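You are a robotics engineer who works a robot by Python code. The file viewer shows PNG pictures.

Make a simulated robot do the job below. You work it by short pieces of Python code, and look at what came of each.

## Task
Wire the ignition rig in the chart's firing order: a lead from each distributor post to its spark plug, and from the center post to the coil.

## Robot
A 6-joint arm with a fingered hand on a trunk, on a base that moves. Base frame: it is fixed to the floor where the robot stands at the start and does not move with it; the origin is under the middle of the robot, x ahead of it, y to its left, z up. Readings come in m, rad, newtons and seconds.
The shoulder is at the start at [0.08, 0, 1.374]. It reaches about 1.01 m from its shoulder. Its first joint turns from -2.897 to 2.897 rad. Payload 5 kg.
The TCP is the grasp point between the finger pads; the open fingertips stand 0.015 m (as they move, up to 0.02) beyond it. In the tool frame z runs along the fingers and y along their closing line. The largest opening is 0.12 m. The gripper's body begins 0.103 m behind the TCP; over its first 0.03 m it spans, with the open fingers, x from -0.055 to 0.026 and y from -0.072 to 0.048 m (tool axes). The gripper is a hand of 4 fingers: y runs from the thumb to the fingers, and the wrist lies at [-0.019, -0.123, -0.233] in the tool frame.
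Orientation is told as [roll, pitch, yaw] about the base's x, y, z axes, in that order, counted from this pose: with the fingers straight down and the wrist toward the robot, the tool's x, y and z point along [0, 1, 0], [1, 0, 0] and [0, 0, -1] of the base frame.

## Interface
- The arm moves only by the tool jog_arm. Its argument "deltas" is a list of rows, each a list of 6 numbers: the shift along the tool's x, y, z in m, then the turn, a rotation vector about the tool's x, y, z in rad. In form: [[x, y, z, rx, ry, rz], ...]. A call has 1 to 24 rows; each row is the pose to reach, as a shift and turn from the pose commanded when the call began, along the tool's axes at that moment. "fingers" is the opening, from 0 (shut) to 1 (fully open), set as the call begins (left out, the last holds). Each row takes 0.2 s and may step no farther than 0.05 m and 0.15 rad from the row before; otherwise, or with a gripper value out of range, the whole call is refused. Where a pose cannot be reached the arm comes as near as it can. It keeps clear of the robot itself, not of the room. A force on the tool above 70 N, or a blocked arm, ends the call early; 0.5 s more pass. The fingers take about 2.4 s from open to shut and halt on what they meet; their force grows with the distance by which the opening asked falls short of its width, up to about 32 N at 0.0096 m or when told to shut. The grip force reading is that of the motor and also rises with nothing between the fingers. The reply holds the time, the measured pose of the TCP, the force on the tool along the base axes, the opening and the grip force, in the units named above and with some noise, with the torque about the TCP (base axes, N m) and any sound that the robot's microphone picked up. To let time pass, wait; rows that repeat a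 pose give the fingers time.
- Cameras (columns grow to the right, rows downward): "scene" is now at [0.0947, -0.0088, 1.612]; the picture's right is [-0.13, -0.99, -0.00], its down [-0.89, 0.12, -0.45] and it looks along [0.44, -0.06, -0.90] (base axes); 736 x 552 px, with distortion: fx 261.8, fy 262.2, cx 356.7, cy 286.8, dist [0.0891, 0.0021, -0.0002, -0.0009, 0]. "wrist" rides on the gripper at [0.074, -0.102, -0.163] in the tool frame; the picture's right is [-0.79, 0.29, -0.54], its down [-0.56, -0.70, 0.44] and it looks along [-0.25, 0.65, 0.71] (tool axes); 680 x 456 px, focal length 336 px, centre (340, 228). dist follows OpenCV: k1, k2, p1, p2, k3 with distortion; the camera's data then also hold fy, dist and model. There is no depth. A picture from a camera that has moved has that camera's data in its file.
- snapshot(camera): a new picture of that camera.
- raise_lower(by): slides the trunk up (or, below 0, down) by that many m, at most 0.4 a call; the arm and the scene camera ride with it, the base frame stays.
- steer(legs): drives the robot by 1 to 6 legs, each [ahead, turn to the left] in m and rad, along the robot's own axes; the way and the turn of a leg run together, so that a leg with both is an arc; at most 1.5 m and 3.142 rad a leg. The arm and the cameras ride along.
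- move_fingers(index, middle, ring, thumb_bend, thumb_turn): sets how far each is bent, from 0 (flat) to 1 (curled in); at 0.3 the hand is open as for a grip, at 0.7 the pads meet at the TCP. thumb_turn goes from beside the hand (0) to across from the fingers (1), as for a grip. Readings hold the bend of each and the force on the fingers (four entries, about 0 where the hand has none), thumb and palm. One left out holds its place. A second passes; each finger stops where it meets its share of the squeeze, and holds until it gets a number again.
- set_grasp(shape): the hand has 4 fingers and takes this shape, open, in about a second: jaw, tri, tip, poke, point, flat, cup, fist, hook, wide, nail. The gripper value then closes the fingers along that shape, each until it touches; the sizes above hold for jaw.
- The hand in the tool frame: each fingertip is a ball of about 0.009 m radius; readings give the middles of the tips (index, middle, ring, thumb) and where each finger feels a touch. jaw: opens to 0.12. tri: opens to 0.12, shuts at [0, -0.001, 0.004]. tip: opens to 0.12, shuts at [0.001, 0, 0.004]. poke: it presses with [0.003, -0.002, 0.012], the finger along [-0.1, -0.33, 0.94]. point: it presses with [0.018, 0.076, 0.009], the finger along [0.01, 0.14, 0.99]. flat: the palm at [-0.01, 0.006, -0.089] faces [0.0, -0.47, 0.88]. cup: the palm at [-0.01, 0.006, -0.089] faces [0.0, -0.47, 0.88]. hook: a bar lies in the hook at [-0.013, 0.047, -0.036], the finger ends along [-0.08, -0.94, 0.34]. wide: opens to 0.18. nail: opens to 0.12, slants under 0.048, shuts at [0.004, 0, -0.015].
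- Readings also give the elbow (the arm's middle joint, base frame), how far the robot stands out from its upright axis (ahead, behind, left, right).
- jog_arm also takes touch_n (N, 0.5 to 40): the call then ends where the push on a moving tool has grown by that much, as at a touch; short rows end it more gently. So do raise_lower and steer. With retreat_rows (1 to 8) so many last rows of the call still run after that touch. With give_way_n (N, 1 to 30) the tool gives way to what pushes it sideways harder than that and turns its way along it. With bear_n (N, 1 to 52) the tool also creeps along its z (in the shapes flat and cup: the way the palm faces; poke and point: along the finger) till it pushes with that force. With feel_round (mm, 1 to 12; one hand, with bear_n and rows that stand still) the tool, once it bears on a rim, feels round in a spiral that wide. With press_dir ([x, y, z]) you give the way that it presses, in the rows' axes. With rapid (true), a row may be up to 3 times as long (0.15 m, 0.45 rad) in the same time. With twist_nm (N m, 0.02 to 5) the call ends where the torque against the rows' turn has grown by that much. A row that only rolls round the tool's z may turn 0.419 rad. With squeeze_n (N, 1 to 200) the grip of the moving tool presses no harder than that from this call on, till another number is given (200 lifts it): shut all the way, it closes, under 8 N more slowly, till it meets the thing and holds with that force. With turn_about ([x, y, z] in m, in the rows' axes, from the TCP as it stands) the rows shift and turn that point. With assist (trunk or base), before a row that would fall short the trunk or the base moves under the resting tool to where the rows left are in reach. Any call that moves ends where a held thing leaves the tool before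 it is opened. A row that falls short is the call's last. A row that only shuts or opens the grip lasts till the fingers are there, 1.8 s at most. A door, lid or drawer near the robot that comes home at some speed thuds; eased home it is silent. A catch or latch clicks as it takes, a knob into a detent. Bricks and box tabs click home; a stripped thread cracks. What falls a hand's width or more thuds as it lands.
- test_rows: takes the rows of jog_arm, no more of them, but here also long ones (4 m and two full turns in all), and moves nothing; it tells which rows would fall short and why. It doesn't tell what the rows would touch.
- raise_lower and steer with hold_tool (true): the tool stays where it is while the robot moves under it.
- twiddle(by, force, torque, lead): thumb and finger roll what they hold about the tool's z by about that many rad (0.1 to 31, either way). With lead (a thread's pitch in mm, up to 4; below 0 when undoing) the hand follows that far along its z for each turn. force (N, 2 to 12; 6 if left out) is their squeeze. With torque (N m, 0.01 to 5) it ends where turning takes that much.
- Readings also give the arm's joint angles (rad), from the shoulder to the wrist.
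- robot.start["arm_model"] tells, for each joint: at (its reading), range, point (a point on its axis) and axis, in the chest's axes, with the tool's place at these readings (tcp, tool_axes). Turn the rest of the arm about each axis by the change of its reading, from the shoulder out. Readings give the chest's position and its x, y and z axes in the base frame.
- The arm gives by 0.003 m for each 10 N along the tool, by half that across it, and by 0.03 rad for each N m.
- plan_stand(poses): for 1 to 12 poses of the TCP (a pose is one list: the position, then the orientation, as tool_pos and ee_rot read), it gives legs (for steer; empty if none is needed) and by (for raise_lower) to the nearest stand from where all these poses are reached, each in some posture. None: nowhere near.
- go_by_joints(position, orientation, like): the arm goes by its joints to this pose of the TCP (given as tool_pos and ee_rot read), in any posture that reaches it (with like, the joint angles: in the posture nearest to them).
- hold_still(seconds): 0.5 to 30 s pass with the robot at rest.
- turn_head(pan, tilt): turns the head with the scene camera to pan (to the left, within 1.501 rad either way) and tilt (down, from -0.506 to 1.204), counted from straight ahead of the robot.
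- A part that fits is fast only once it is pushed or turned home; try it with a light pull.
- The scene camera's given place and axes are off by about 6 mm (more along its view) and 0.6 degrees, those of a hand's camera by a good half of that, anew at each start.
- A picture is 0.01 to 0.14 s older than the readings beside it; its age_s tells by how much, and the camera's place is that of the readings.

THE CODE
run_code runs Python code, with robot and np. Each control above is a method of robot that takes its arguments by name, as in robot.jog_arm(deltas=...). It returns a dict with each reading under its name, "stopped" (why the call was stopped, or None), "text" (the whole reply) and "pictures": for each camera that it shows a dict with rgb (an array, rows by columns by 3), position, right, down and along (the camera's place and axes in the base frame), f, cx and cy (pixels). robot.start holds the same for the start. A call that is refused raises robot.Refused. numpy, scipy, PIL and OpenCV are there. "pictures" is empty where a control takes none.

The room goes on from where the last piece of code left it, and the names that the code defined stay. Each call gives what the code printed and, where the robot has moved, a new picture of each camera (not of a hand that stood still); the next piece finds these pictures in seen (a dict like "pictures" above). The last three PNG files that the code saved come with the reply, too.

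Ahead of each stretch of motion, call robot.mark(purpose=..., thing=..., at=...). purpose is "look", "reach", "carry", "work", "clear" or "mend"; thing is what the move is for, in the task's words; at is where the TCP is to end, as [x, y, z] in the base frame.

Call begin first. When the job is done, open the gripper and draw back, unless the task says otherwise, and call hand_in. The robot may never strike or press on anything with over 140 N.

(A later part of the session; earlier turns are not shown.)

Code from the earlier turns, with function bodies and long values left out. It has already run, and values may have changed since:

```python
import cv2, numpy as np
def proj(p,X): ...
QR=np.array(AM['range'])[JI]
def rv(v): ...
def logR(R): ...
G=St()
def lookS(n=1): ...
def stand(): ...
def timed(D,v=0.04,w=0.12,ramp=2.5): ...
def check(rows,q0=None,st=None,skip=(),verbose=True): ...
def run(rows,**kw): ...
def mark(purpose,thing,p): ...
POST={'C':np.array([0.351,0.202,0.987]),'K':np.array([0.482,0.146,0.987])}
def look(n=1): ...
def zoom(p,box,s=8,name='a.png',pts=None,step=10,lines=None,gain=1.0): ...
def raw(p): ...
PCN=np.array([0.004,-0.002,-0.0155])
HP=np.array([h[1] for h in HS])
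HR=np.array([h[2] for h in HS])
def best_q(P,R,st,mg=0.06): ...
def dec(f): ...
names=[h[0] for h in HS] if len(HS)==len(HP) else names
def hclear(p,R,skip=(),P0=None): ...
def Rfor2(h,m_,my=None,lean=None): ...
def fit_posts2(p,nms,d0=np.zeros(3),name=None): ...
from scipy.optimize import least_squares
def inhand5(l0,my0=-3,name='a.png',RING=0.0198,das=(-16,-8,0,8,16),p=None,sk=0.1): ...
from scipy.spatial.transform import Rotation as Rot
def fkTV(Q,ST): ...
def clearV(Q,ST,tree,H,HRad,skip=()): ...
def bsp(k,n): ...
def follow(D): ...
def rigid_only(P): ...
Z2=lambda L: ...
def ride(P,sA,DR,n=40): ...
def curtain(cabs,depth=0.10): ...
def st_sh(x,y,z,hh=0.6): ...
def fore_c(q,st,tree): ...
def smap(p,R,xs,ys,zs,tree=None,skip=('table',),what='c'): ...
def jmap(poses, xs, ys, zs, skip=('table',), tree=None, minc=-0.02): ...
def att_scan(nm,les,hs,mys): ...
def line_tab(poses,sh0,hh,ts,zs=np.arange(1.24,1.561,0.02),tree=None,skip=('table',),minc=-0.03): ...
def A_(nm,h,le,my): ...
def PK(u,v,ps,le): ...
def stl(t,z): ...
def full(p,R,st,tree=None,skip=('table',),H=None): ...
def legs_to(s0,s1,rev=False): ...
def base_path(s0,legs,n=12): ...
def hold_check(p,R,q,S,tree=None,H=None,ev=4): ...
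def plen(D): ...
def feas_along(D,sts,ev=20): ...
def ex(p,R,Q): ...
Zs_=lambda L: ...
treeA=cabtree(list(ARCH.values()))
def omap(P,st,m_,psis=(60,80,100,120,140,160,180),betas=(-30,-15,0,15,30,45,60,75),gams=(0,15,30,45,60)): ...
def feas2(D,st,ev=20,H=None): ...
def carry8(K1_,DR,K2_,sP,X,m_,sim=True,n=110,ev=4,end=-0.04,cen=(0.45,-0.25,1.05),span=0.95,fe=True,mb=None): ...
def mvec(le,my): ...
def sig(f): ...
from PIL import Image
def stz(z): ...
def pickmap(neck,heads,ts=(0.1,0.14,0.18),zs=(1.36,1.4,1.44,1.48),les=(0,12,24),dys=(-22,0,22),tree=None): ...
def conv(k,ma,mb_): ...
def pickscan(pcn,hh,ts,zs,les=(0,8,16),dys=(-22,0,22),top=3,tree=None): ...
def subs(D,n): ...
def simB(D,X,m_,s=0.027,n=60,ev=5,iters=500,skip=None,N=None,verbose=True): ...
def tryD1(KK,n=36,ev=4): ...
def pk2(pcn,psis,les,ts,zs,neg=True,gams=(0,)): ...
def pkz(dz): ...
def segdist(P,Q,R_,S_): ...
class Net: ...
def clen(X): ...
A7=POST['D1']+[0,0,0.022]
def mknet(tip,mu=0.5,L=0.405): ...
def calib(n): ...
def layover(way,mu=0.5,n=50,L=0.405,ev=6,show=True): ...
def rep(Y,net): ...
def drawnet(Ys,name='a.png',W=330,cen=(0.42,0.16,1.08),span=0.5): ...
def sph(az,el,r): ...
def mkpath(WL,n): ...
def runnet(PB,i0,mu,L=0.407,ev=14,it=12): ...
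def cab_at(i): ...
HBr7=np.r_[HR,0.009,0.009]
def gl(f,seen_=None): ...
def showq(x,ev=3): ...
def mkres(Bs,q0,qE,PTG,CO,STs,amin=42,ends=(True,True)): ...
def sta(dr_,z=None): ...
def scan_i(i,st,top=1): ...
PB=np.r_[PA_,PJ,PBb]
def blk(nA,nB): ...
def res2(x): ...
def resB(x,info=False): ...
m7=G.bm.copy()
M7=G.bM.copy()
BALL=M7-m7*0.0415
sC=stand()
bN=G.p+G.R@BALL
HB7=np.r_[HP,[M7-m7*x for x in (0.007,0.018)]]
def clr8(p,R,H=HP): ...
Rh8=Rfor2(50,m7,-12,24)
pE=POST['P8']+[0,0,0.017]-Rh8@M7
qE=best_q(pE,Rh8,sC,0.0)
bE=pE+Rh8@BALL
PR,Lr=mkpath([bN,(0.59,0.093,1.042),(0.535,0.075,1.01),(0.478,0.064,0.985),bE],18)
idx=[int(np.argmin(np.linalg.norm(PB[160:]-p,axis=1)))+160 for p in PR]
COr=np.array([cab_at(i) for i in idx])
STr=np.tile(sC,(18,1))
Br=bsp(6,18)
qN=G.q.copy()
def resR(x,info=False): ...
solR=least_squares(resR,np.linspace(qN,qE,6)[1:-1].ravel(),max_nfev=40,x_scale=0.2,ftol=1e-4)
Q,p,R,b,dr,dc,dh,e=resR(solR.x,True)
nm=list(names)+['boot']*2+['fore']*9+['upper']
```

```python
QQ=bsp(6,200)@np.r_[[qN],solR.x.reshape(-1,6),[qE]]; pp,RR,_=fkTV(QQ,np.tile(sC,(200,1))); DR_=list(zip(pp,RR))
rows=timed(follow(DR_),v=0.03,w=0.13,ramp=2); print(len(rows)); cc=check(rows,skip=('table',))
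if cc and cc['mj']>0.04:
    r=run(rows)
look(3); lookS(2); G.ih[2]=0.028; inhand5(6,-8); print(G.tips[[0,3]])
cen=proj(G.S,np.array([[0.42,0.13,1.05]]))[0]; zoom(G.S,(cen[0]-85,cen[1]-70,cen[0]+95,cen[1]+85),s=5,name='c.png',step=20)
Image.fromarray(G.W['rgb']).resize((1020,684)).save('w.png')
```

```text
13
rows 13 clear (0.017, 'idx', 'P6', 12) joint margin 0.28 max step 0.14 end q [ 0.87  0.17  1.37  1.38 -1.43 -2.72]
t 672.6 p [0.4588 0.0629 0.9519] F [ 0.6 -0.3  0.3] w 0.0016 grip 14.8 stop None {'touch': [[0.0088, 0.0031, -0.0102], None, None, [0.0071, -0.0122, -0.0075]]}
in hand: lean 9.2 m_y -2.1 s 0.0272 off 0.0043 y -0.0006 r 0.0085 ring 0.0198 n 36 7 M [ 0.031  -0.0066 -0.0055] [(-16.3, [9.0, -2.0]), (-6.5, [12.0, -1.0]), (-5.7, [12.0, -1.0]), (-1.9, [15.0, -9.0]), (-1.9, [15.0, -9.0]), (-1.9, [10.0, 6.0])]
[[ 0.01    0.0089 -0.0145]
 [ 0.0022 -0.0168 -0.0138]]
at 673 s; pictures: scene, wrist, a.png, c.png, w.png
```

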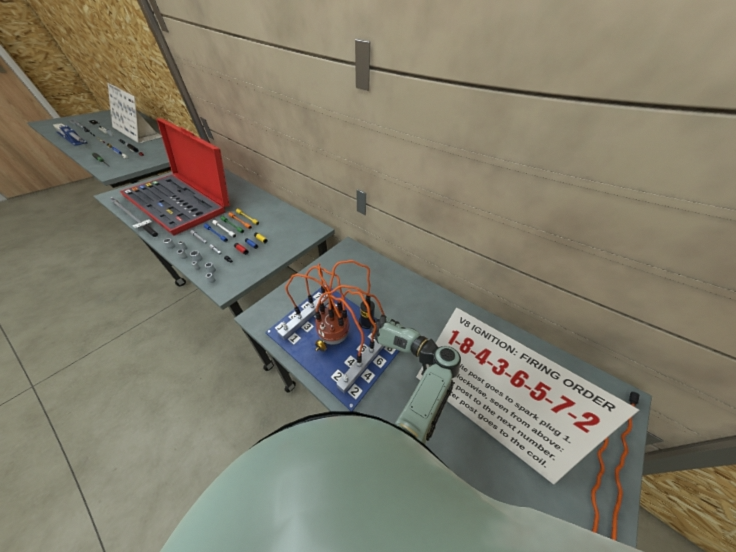

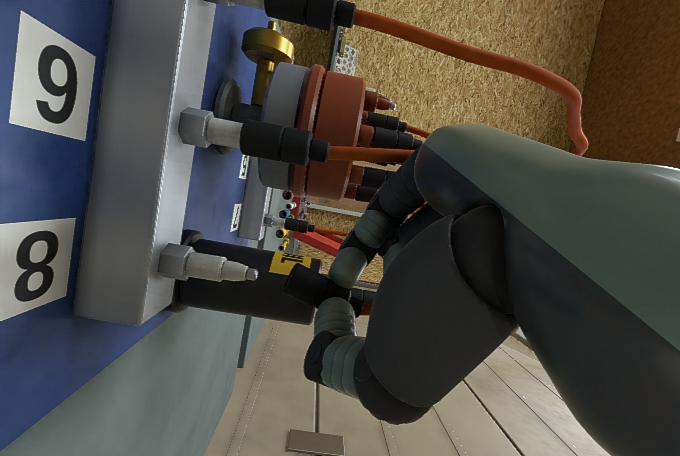

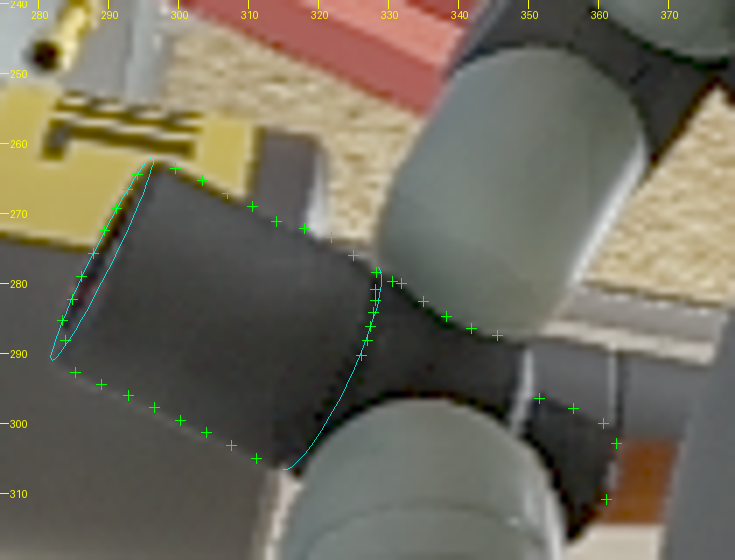

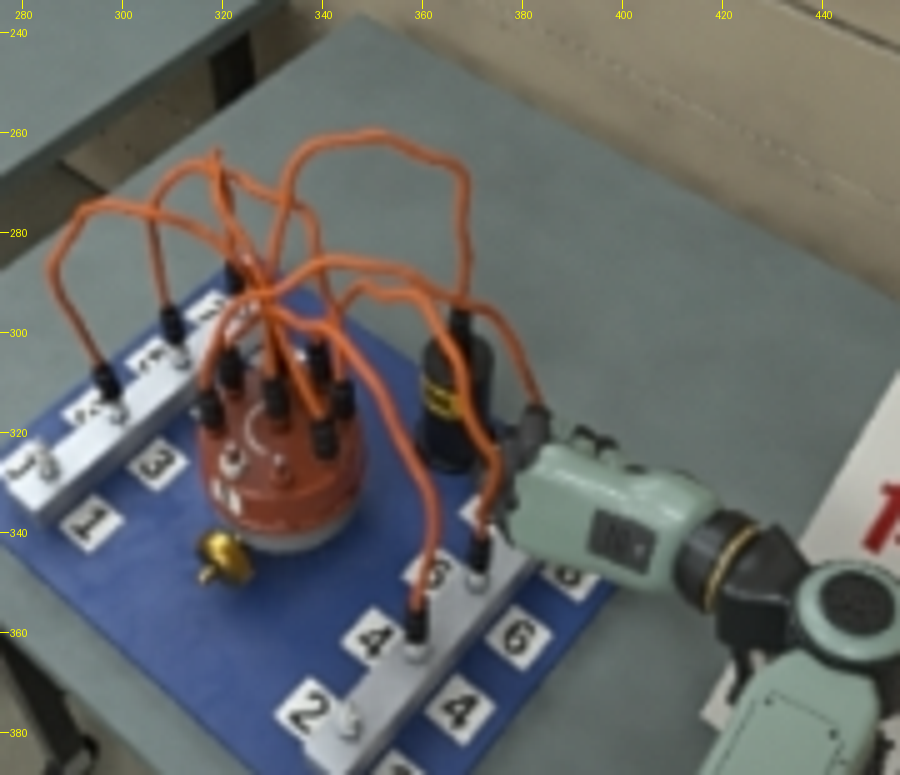

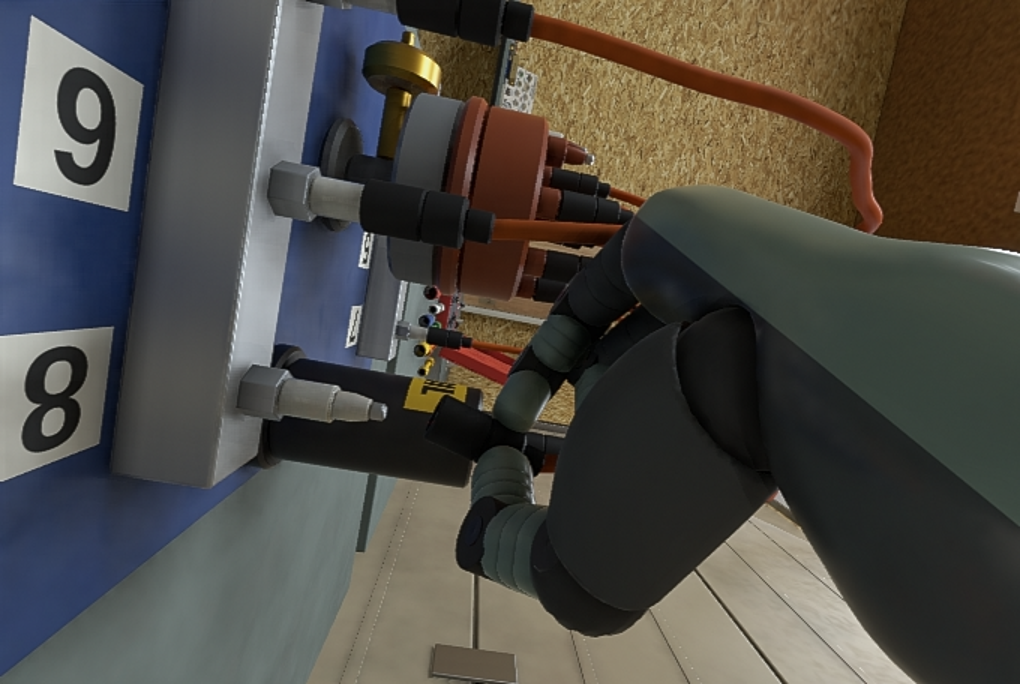

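```python
print(dec(fit_posts2)[:1100])
d=fit_posts2(raw(G.W),['P8'],np.array([-0.001,0.002,0.0]),name='a.png'); print(d)
W_=raw(G.W)
for nm_ in ('P6','P4','D7'): print(nm_,proj(W_,np.array([POST[nm_]+d+[0,0,0.023 if nm_!='D7' else 0],POST[nm_]+d-[0,0,0.0205]])).round(1))
zoom(W_,(150,0,420,320),s=3,name='b.png',gain=1.5,step=20,lines=[proj(W_,np.array([POST[k]+d+[0,0,0.023],POST[k]+d-[0,0,0.0205]])) for k in ('P6','P4','P8','D7')])
print('mouth',(G.p+G.R@G.bM-POST['P8']-d).round(4),'boot dir',(G.R@G.bm).round(3))
```

```text
(p,nms,d0,name) L54:; k=next(POST.items())#0; v=#1; MAP_ADD; goto 54; L100:; v.copy(); keep=k; k=it; v=map(); d=np.array(d0,float); L186:; it=next(range(3)); L204:; k=next(POST); POST[k]=(keep[k]+d); goto 204; L242:; BEFORE_WITH; f_=contextlib.redirect_stdout(io.StringIO()); if FALSE (it==2) goto 354; goto 356; L354:; L356:; if FALSE (it==0) goto 372; goto 374; L372:; L374:; dd=p(nms); None(None); L398:; d=(d+dd); goto 186; L412:; L428:; k=next(POST); POST[k]=keep[k]; goto 428; L460:; print('posts',(d*1000).round(1),f_.getvalue().strip()); return d; v=it
posts [2.1 0.8 0.7] posts shift [-0.  -0.1  0. ] sd [0.5 1.8 0.5] n 26 med res 0.26
[0.0021 0.0008 0.0007]
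P6 [[323.3 152.4]
 [239.6 135.6]]
P4 [[348.5  14.1]
 [262.5  -6. ]]
D7 [[395.3 107.3]
 [372.8 102.5]]
mouth [-0.0021  0.0004  0.0169] boot dir [-0.296 -0.065 -0.953]
at 673 s; pictures: a.png, b.png
```

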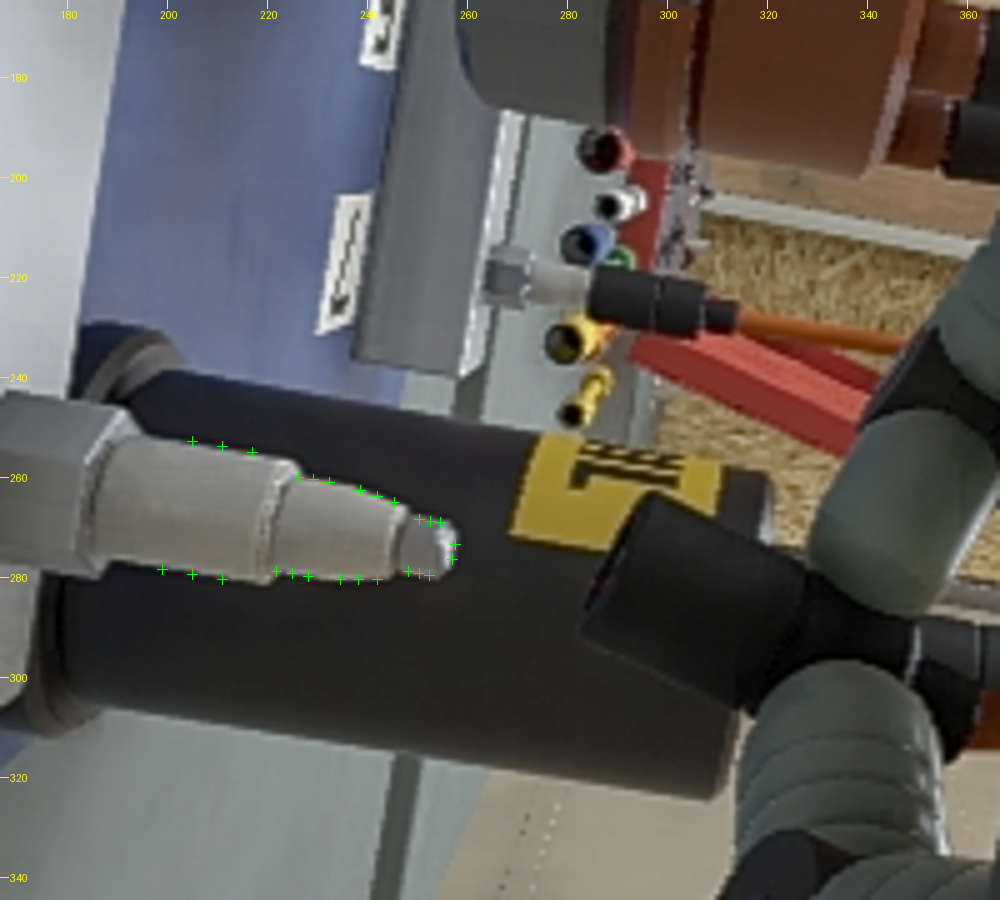

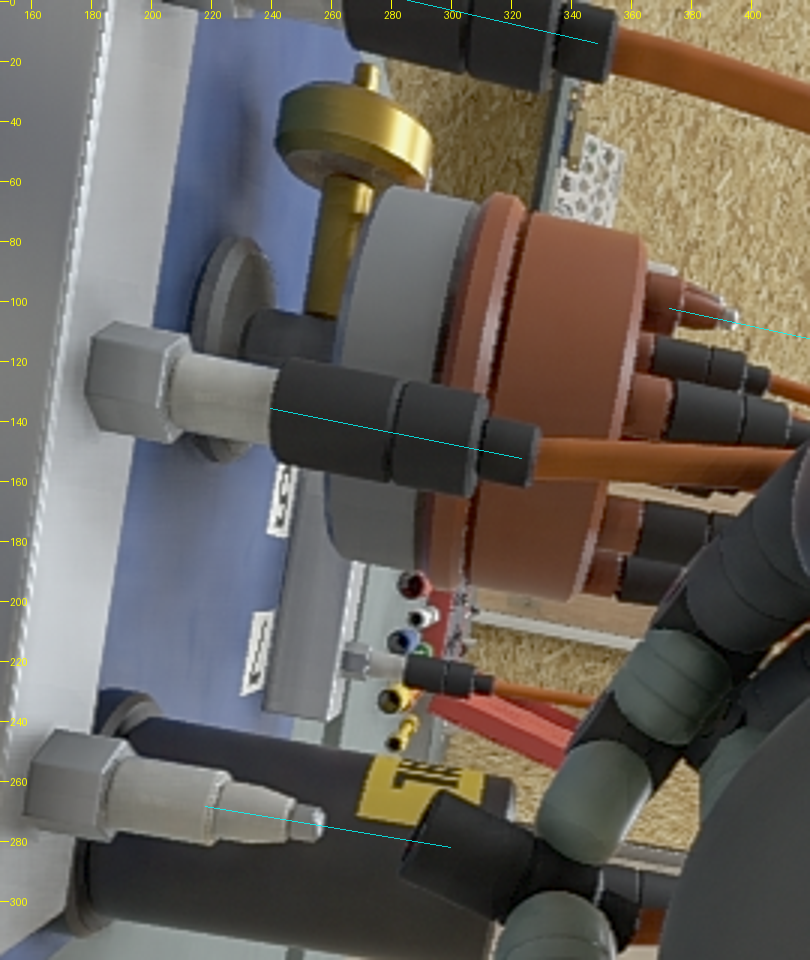

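```python
T8=POST['P8']+d; m7=G.bm.copy(); M7=G.bM.copy(); Re=Rfor2(50,m7,-8,20); mw=Re@m7; print('tilt',np.degrees(np.arccos(-mw[2])))
def at8(dep,R):
    mw=R@m7; x=max(dep,0)*0.35; Mw=T8+np.array([0,0,-dep])+np.r_[(mw*x)[:2],0]; return Mw-R@M7,R
R0=G.R.copy(); p0=G.p.copy(); Mw0=p0+R0@M7
rows=[]
for t,dep in ((0.4,-0.013),(0.8,-0.009),(1,-0.0055)):
    R=R0@rv(logR(R0.T@Re)*t); p,_=at8(dep,R); rows.append((p+np.r_[(Mw0-T8)[:2],0]*(1-t),R))
rows+=[at8(dep,Re) for dep in (-0.002,0.001,0.004,0.0065,0.009,0.011)]
cc=check(rows,skip=('table','P8')); print(clr8(*rows[-1]))
mark('work','lead onto spark plug 8',rows[-1][0]-[0,0,0.01])
r=run(rows,touch_n=3.0)
look(3); G.ih[2]=0.027; inhand5(9,-2); print('mouth',(G.p+G.R@G.bM-T8).round(4),'boot dir',(G.R@G.bm).round(3), r['finger forces'])
zoom(raw(G.W),(220,200,420,340),s=5,name='b.png',gain=1.8,step=20)
```

```text
tilt 12.269153574139365
rows 9 clear (-0.007, 'idx', 'P6', 8) joint margin 0.08 max step 0.06 end q [ 0.88  0.18  1.26  1.4  -1.43 -2.92]
r -1 P6 c -5 idx
t 675.1 p [0.4569 0.0634 0.9321] F [ 1.7 -0.7 -0.3] w 0.0006 grip 30.5 stop stopped in row 8: the force on the tool changed by as much as was asked; the commanded pose now lies on the row's line, as far along as the tool got {'touch': [[0.0015, 0.0041, -0.0078], None, None, [0.0021, -0.0107, -0.0078]]}
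in hand: lean 10.0 m_y -1.2 s 0.0287 off 0.0038 y -0.0006 r 0.0086 ring 0.0197 n 36 6 M [ 0.0311 -0.0062 -0.0051] [(-15.1, [10.0, -1.0]), (-13.4, [10.0, -1.0]), (-13.3, [10.0, -1.0]), (-10.8, [11.0, -1.0]), (-5.3, [13.0, -1.0]), (-2.7, [13.0, 3.0])]
mouth [-0.0006 -0.0009 -0.0038] boot dir [-0.208 -0.048 -0.977] [30.0, 0.0, 0.0, 0.0, 29.7, 0.0]
at 675 s; pictures: scene, wrist, a.png, b.png
```

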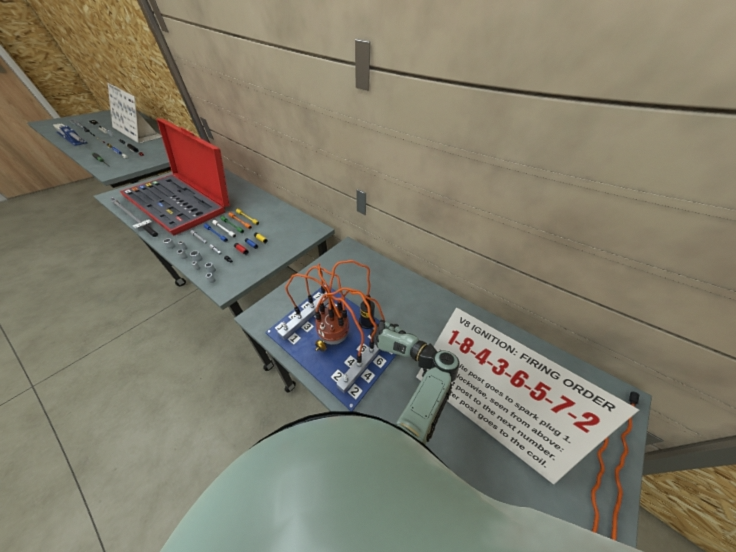

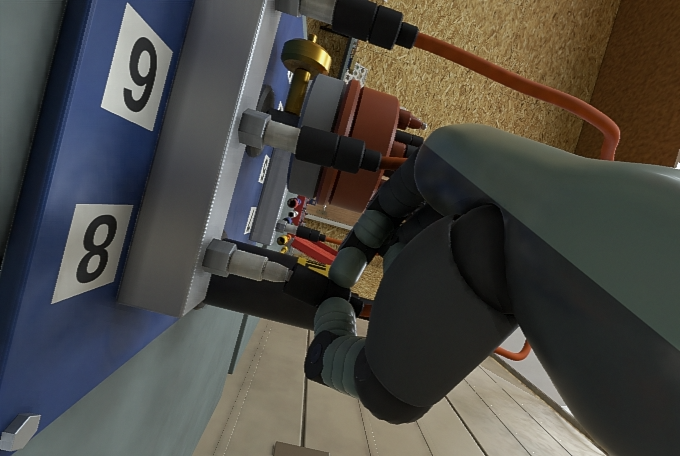

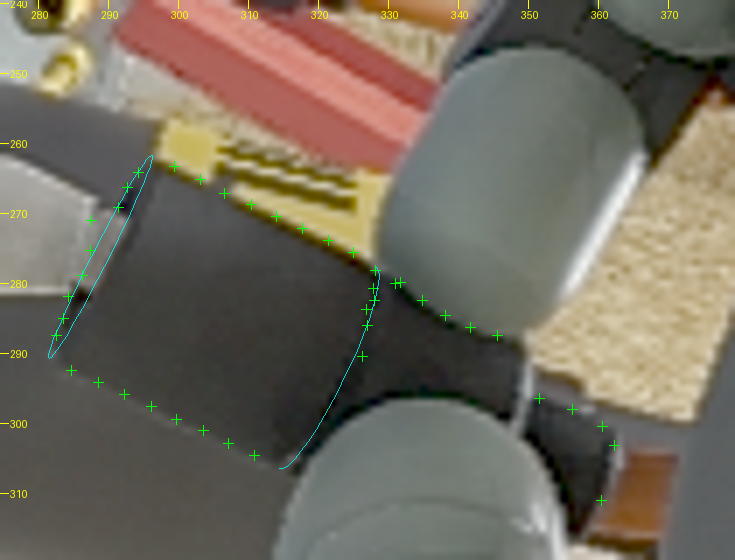

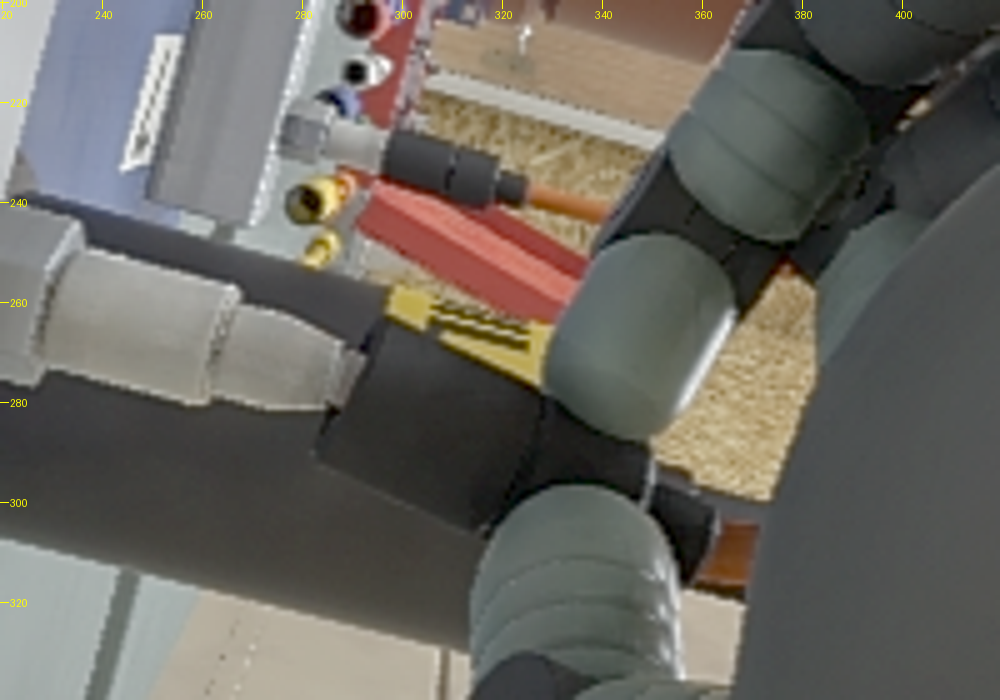

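```python
m7=G.bm.copy(); M7=G.bM.copy()
rows=[]
for dep,le_ in ((0.006,20.7),(0.008,21.5),(0.010,22.3),(0.012,23)):
    rows.append(at8(dep,Rfor2(50,m7,-8,le_)))
print(clr8(*rows[-1]), best_q(*rows[-1],stand(),0.0))
r=run(rows,touch_n=6.0)
look(3); G.ih[2]=0.027; inhand5(10,-2); print('mouth',(G.p+G.R@G.bM-T8).round(4),'boot dir',(G.R@G.bm).round(3), r['finger forces'],r['ft_torque'])
zoom(raw(G.W),(220,100,460,340),s=4,name='b.png',gain=1.8,step=20)
```

```text
r 1 P6 c -5 idx [ 0.8713  0.1859  1.2823  1.3548 -1.4294 -2.8541]
t 676.2 p [0.4566 0.0645 0.9292] F [ 1.1 -0.  -1.2] w 0.0001 grip 25.5 stop stopped in row 3: the force on the tool changed by as much as was asked; the commanded pose now lies on the row's line, as far along as the tool got {'touch': [[0.0017, 0.0046, -0.0075], None, None, [0.0007, -0.0107, -0.0086]]}
in hand: lean 11.5 m_y 0.1 s 0.0278 off 0.0080 y 0.0017 r 0.0089 ring 0.0198 n 35 9 M [ 0.0288 -0.0032 -0.0003] [(-13.9, [11.0, 0.0]), (-8.3, [17.0, 1.0]), (-6.8, [16.0, 1.0]), (-6.5, [16.0, -3.0]), (-6.2, [16.0, -3.0]), (-5.7, [17.0, 1.0])]
mouth [ 0.0023  0.006  -0.0059] boot dir [-0.222 -0.025 -0.975] [28.2, 0.0, 0.1, 0.0, 28.1, 0.1] [0.08, -0.13, 0.1]
at 677 s; pictures: scene, wrist, a.png, b.png
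```

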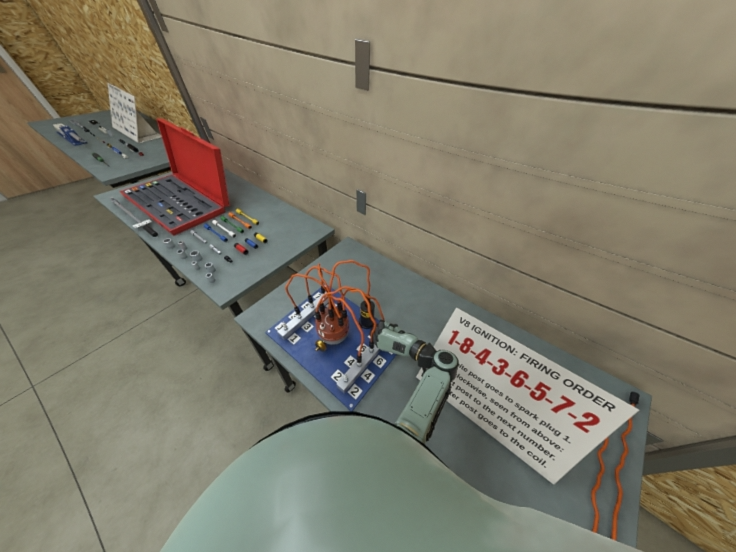

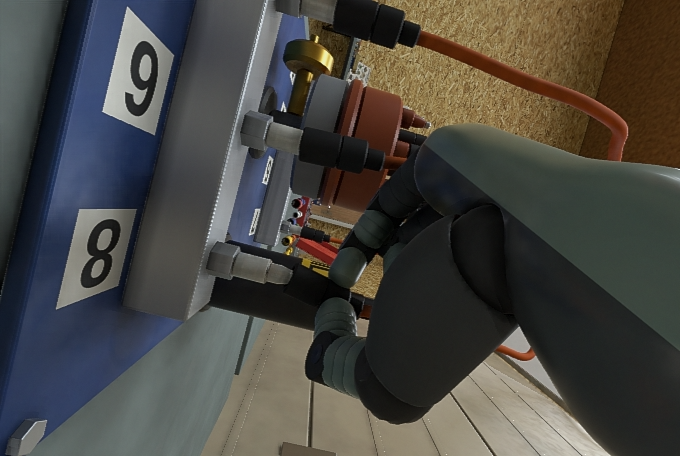

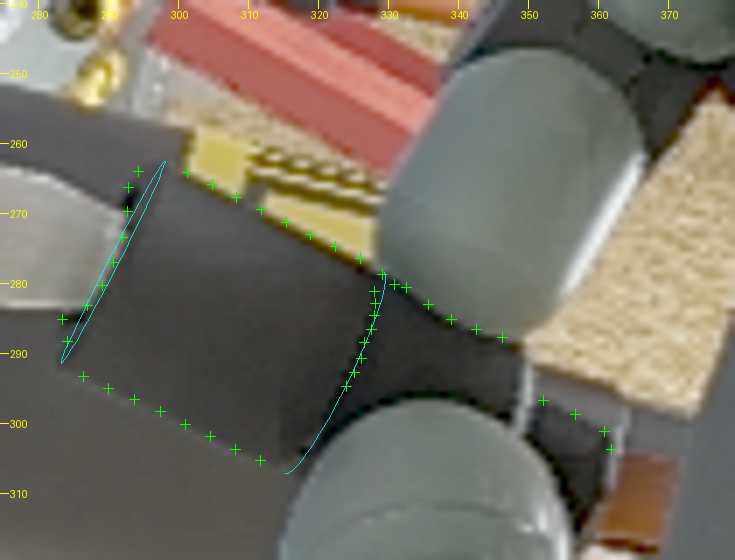

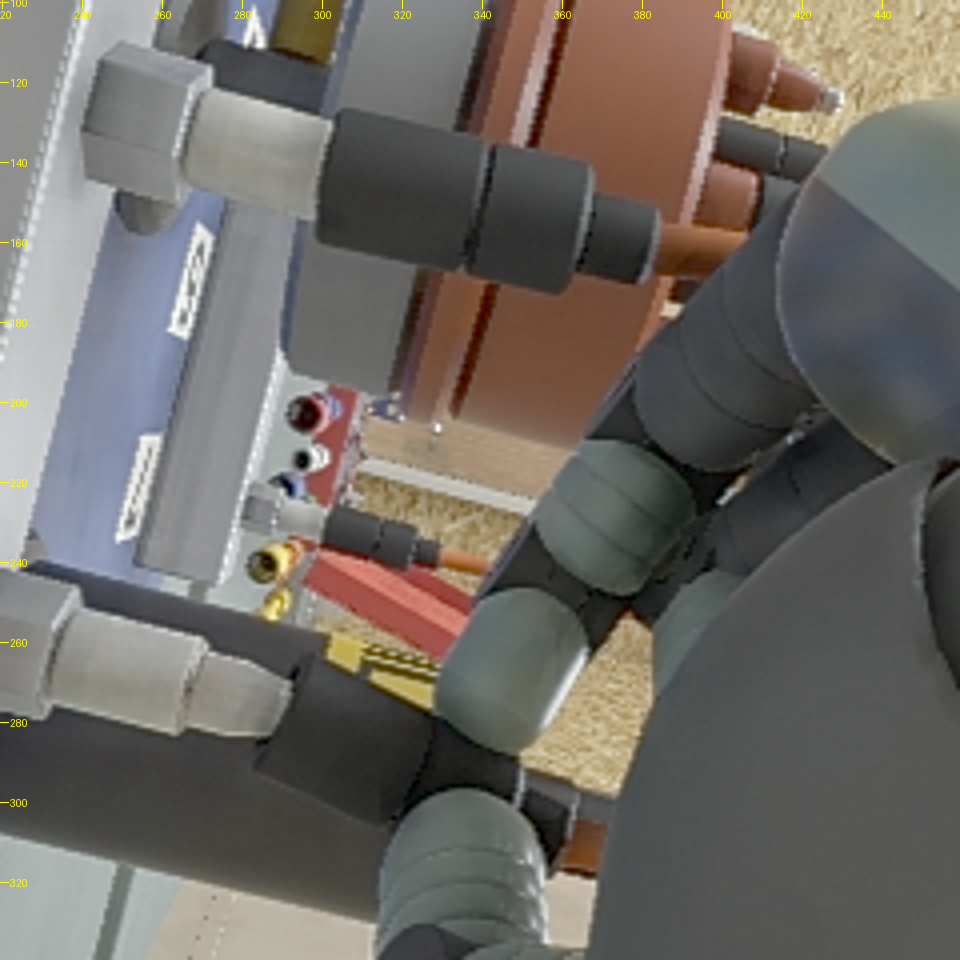

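```python
cp=M7-m7*0.028; print(cp.round(4)); pin=G.p+G.R@cp; print('pinch rel',(pin-T8-[0,0,0.028]).round(4))
def pin8(dep,h_,le_,my_,lat=(0,0),cp_=None):
    R=Rfor2(h_,m7,my_,le_); return T8+[lat[0],lat[1],0.028-dep]-R@(cp if cp_ is None else cp_),R
for h_,le_,my_ in ((50,24,-8),(50,28,-8),(54,28,-10),(50,32,-10),(54,33,-12)):
    print(h_,le_,my_,[clr8(*pin8(dep,h_,le_,my_))+' q7 %.2f'%best_q(*pin8(dep,h_,le_,my_),stand(),-0.1)[5] for dep in (0.013,0.022)],'| centred',clr8(*pin8(0.022,h_,le_,my_,cp_=PCN)))
print(clr8(G.p,G.R))
```

```text
[ 0.0035 -0.0057 -0.01  ]
pinch rel [ 0.007   0.0017 -0.0075]
50 24 -8 ['r -0 P6 c -8 idx q7 -2.83', 'r -8 P6 c -7 idx q7 -2.86'] | centred r -6 P6 c -4 idx
50 28 -8 ['r 3 P6 c -8 idx q7 -2.74', 'r -5 P6 c -8 idx q7 -2.76'] | centred r -4 P6 c -3 idx
54 28 -10 ['r 4 P6 c -5 idx q7 -2.76', 'r -4 P6 c -4 idx q7 -2.79'] | centred r -1 P6 c -1 idx
50 32 -10 ['r 8 P6 c -8 idx q7 -2.63', 'r 0 P6 c -8 idx q7 -2.66'] | centred r -0 P6 c -3 idx
54 33 -12 ['r 10 P6 c -6 idx q7 -2.64', 'r 2 P6 c -5 idx q7 -2.66'] | centred r 3 P6 c -1 idx
r 5 P6 c -4 idx
at 677 s; pictures: none, as the robot has not moved
```

```python
R0=G.R.copy(); Rt=Rfor2(52,m7,-8,27); lat0=(pin-T8)[:2]; rows=[]
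for t,tr_,dep in ((0.15,0.1,0.0085),(0.35,0.25,0.0098),(0.6,0.45,0.011),(0.85,0.7,0.0123),(1,1,0.0135)):
    R=R0@rv(logR(R0.T@Rt)*tr_); rows.append((T8+np.r_[lat0*(1-t),0.028-dep]-R@cp,R))
r=run(rows,touch_n=11,fingers=0.0,squeeze_n=14)
look(3); print('pinch rel',(G.p+G.R@cp-T8-[0,0,0.028]).round(4), r['finger forces'],r['ft_torque'],G.tips[[0,3]])
zoom(raw(G.W),(220,200,420,340),s=5,name='b.png',gain=1.8,step=20,lines=[proj(raw(G.W),np.array([T8-[0,0,0.03],T8+[0,0,0.035]]))])
```

```text
t 677.9 p [0.454  0.0647 0.9246] F [7.2 3.1 3. ] w 0.0 grip 14.0 stop None {'touch': [[0.0049, 0.0043, -0.0068], None, None, [0.0032, -0.0132, -0.0056]]}
pinch rel [ 0.001   0.0023 -0.0099] [20.4, 0.1, 0.0, 0.0, 20.6, 0.0] [0.06, -0.06, 0.08] [[ 0.0064  0.0097 -0.0126]
 [-0.0003 -0.0166 -0.0139]]
at 678 s; pictures: scene, wrist, b.png
```

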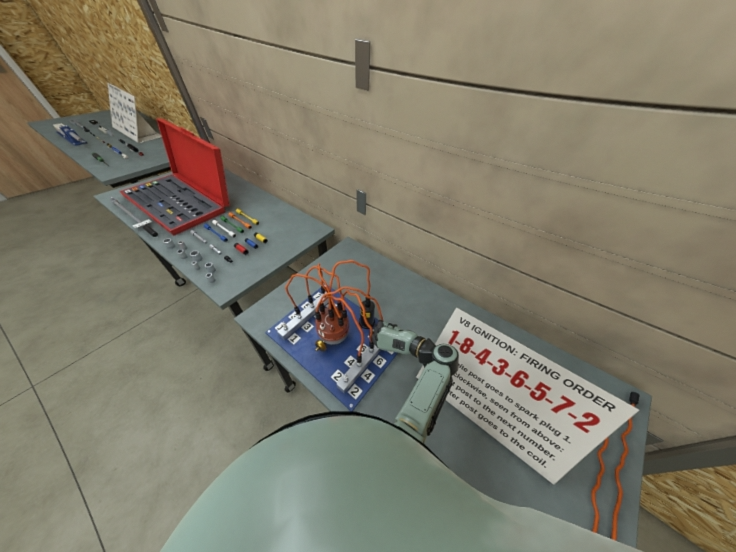

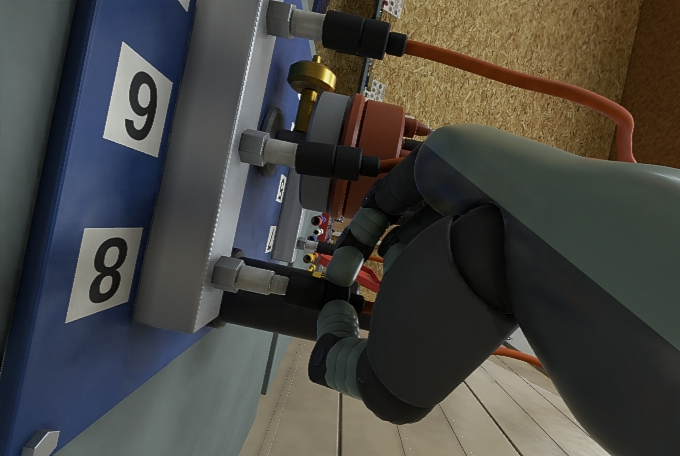

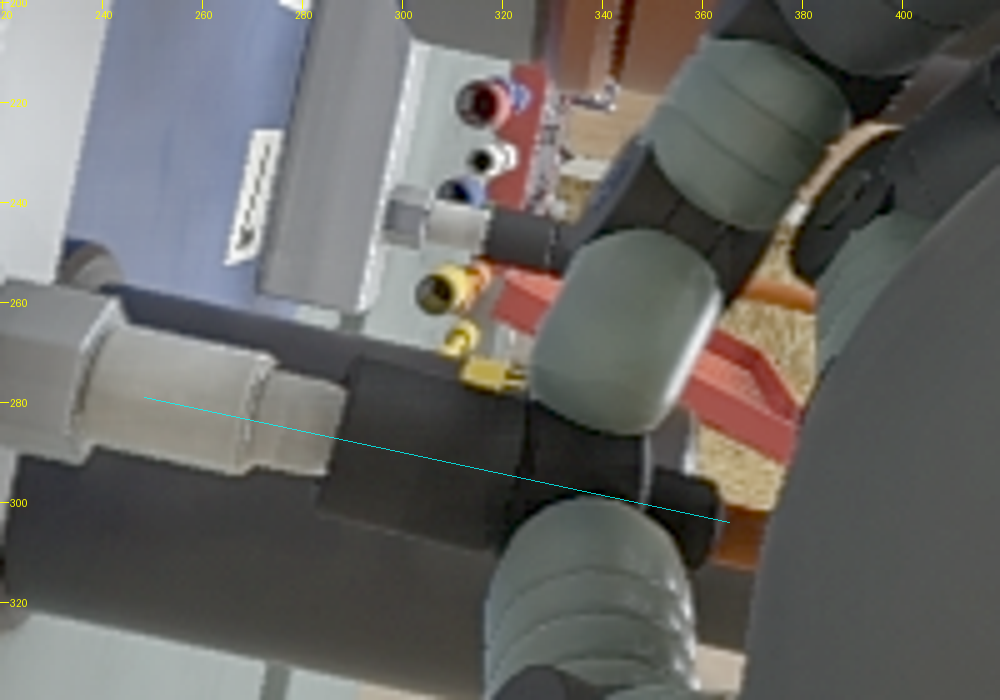

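```python
cg=np.array([0.0035,-0.0025,-0.0155])
Rn=Rfor2(53,m7,-10,33); pn=T8+[0,0,0.029-0.010]-Rn@cg; print((pn+Rn@cg-G.p-G.R@cg).round(4),clr8(pn,Rn))
R0=G.R.copy(); c0=G.p+R0@cg; rows=[]
for t in (0.3,0.7,1,1):
    R=R0@rv(logR(R0.T@Rn)*t); rows.append((c0*(1-t)+(pn+Rn@cg)*t-R@cg,R))
mark('mend','lead onto spark plug 8',pn)
r=run(rows,fingers=0.16)
look(3); G.ih[2]=0.029; inhand5(30,-9); print('mouth',(G.p+G.R@G.bM-T8).round(4),'boot dir',(G.R@G.bm).round(3), r['finger forces'],G.tips[[0,3]])
zoom(raw(G.W),(220,200,420,340),s=5,name='b.png',gain=1.8,step=20,lines=[proj(raw(G.W),np.array([T8-[0,0,0.03],T8+[0,0,0.035]]))])
```

```text
[ 0.0044 -0.0005 -0.002 ] r 11 P6 c -2 idx
t 679.7 p [0.4553 0.0625 0.9185] F [ 2.7 -0.6 -1.3] w 0.0234 grip 0.1 stop None {}
in hand: lean 24.5 m_y -16.1 s 0.0275 off 0.0037 y 0.0001 r 0.0089 ring 0.0197 n 20 7 M [ 0.0262 -0.0074 -0.001 ] [(-12.7, [24.0, -16.0]), (-12.5, [25.0, -16.0]), (-11.4, [24.0, -16.0]), (-11.1, [24.0, -16.0]), (-11.1, [24.0, -16.0]), (-11.1, [24.0, -16.0])]
mouth [-0.0013 -0.0014 -0.0115] boot dir [-0.021 -0.177 -0.984] [0.0, 0.1, 0.1, 0.1, 0.1, 0.0] [[ 0.0041  0.0223 -0.0143]
 [ 0.003  -0.02   -0.0164]]
at 680 s; pictures: scene, wrist, a.png, b.png
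```

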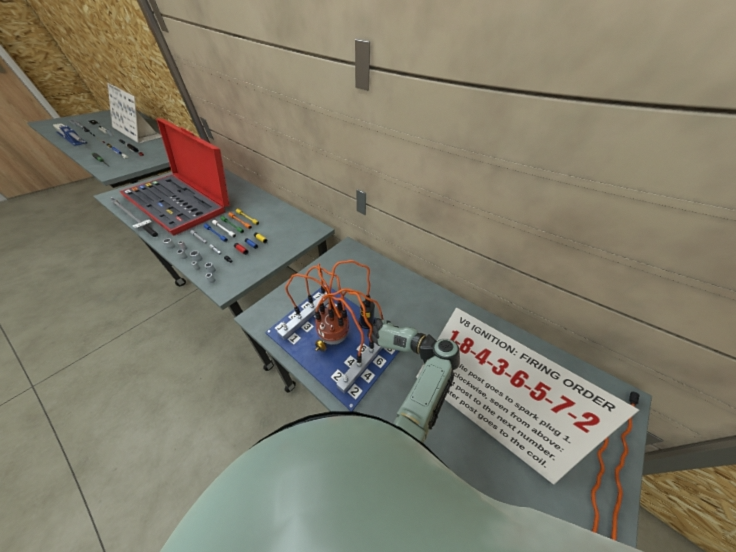

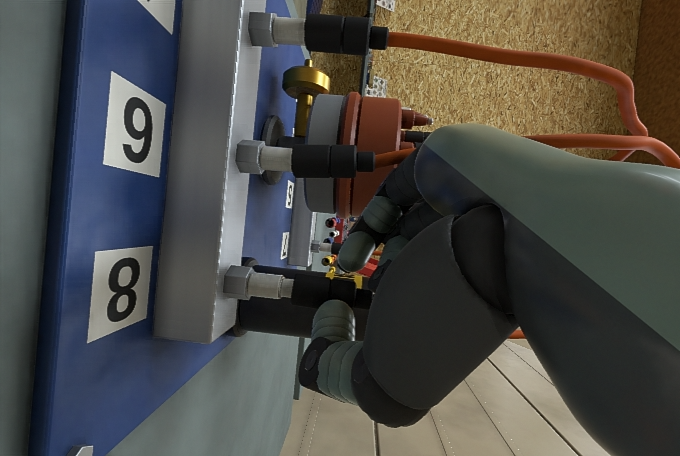

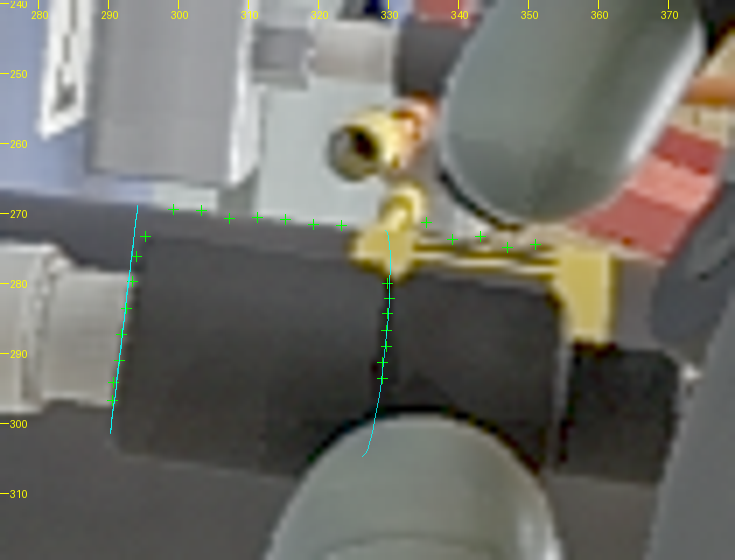

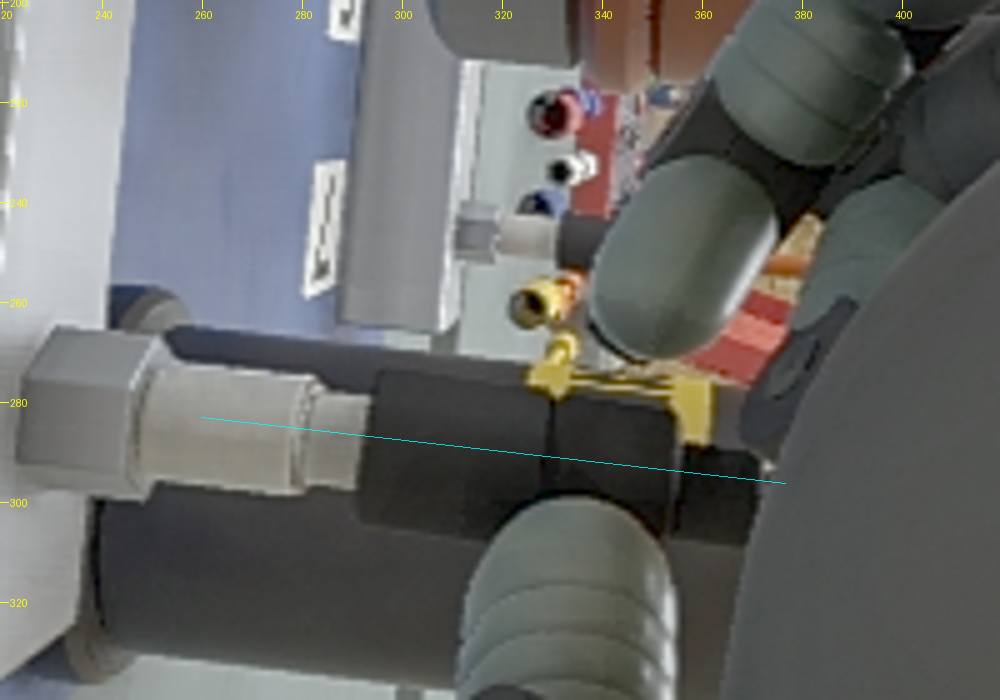

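```python
W_=raw(G.W)
def axis_from_px(uvs,T0):
    f=lambda x:np.r_[[np.cross(np.r_[(lambda P:(P[1]-P[0])/np.linalg.norm(P[1]-P[0]))(proj(W_,np.array([T0+[x[0],x[1],-0.02],T0+[x[0],x[1],0.02]]))),0],np.r_[np.array(uv)-proj(W_,np.array([T0+[x[0],x[1],0]]))[0],0])[2] for uv in uvs[0]],[np.cross(np.r_[(lambda P:(P[1]-P[0])/np.linalg.norm(P[1]-P[0]))(proj(W_,np.array([T0+[x[0]-0.07,x[1],-0.02],T0+[x[0]-0.07,x[1],0.02]]))),0],np.r_[np.array(uv)-proj(W_,np.array([T0+[x[0]-0.07,x[1],0]]))[0],0])[2] for uv in uvs[1]],x*300]
    return least_squares(f,np.zeros(2),x_scale=0.001).x
zoom(W_,(230,130,400,190),s=6,name='a.png',gain=1.5,step=10)
dx=axis_from_px([[(265,285),(287,288),(310,290.6),(342,293.5)],[(278,158.5),(310,159.5),(342,160),(366,161)]],T8); print(dx)
T8b=T8+np.r_[dx,0]
zm=least_squares(lambda z:proj(W_,np.array([T8b+[0,0,z[0]]]))[0,0]-329.5+2.0,[0.008]).x[0]-0.0198; print('mouth z',zm)
cb=G.R.T@(T8b+[0,0,zm+0.029]-G.p); print('axis point in tool',cb.round(4),'want',cg)
```

```text
[-0.0003 -0.005 ]
mouth z -0.011333082073627631
axis point in tool [ 0.0027 -0.0054 -0.0186] want [ 0.0035 -0.0025 -0.0155]
at 680 s; pictures: a.png
```

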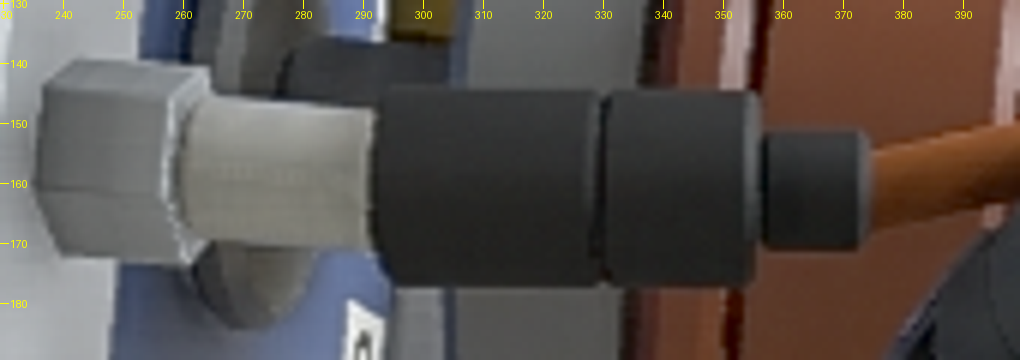

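```python
from scipy.ndimage import map_coordinates
img=W_['rgb'].astype(float)
def edges(P,r,span=5):
    vd=P-W_['position']; n_=np.cross([0,0,1],vd); n_/=np.linalg.norm(n_); out=[]
    for sg in (1,-1):
        a_=proj(W_,np.array([P+sg*r*n_]))[0]; c0=proj(W_,np.array([P]))[0]; u=(a_-c0)/np.linalg.norm(a_-c0); t=np.arange(-span,span,0.1); tn=np.array([-u[1],u[0]])
        pr=np.mean([np.array([map_coordinates(img[:,:,ch],[(a_[1]+t*u[1]+k*tn[1]),(a_[0]+t*u[0]+k*tn[0])],order=3) for ch in range(3)]) for k in (-2,-1,0,1,2)],0)
        g=np.linalg.norm(np.gradient(pr,axis=1),axis=0); i=g.argmax(); out.append((a_+t[i]*u,t[i],g[i]))
    return out
obs=[]
for nm_,off_ in (('P8',0),('P6',-0.07),('P4',-0.14)):
    for dz,r_ in ((-0.028,0.0063),(-0.012,0.0089),(0.007,0.0089)):
        if nm_=='P8' and dz>-0.02: continue
        P=T8+[off_,-0.002,dz]; e=edges(P,r_); print(nm_,dz,[(x[0].round(1),round(x[1],1),round(x[2],1)) for x in e]); obs.append((off_,dz,(e[0][0]+e[1][0])/2,np.linalg.norm(e[0][0]-e[1][0]),r_))
def f(x):
    o=[]
    for off_,dz,uv,w_,r_ in obs:
        P=proj(W_,np.array([T8+[x[0]+off_,x[1],dz],T8+[x[0]+off_,x[1],dz+0.01]])); u=(P[1]-P[0])/np.linalg.norm(P[1]-P[0]); e=uv-P[0]; o.append(u[0]*e[1]-u[1]*e[0])
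    return np.array(o)
s_=least_squares(f,np.zeros(2),x_scale=0.001,loss='soft_l1',f_scale=0.4); print(s_.x,f(s_.x).round(2))
T8b=T8+np.r_[s_.x,0]; cb=G.R.T@(T8b+[0,0,zm+0.029]-G.p); print('axis point in tool',cb.round(4),'want',cg)
```

```text
P8 -0.028 [(array([264. , 272.7]), np.float64(-0.0), np.float64(17.8)), (array([260.3, 296.6]), np.float64(0.9), np.float64(15.0))]
P6 -0.028 [(array([275.1, 146.5]), np.float64(-1.3), np.float64(22.4)), (array([273.9, 170.4]), np.float64(1.8), np.float64(8.5))]
P6 -0.012 [(array([304.4, 144.6]), np.float64(-1.8), np.float64(1.6)), (array([302.3, 177.5]), np.float64(1.4), np.float64(10.3))]
P6 0.007 [(array([339.7, 144.4]), np.float64(1.5), np.float64(2.9)), (array([336.9, 177.1]), np.float64(-2.2), np.float64(1.4))]
P4 -0.028 [(array([286.8,  16.6]), np.float64(-2.2), np.float64(10.5)), (array([287.3,  44.5]), np.float64(3.1), np.float64(3.7))]
P4 -0.012 [(array([316.5,  13.8]), np.float64(-3.3), np.float64(1.6)), (array([315.8,  51.4]), np.float64(2.6), np.float64(13.2))]
P4 0.007 [(array([352.2,  16.6]), np.float64(-3.8), np.float64(1.9)), (array([349.8,  54.4]), np.float64(3.2), np.float64(8.4))]
[ 0.0005 -0.0005] [ 0.18  0.06  0.02 -3.44 -0.11 -0.05  0.48]
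axis point in tool [ 0.001  -0.003  -0.0152] want [ 0.0035 -0.0025 -0.0155]
at 680 s; pictures: none, as the robot has not moved
```

```python
cg=np.array([0.0035,-0.0025,-0.0162])
pn=G.p+G.R@(cb-cg)
mark('work','lead onto spark plug 8',pn-[0,0,0.009])
r=run([(pn,G.R.copy())]*4,fingers=0.0,squeeze_n=30); print(r['finger forces'],G.tips[[0,3]])
look(3); W_=raw(G.W)
zoom(W_,(220,200,420,340),s=5,name='b.png',gain=1.8,step=20,lines=[proj(W_,np.array([T8b-[0,0,0.03],T8b+[0,0,0.035]]))])
print('pinch rel',(G.p+G.R@cg-T8b-[0,0,0.029]).round(4))
```

```text
t 681.1 p [0.4563 0.0623 0.9199] F [ 2.8 -4.4  0.5] w 0.0106 grip 29.6 stop None {'touch': [[0.0, 0.0056, -0.0089], None, None, [0.007, -0.0121, -0.008]]}
[21.8, 0.0, 0.1, 0.1, 27.3, 0.0] [[ 0.0048  0.0114 -0.0152]
 [ 0.004  -0.018  -0.0158]]
pinch rel [-0.0002 -0.002  -0.0111]
at 681 s; pictures: scene, wrist, b.png
```

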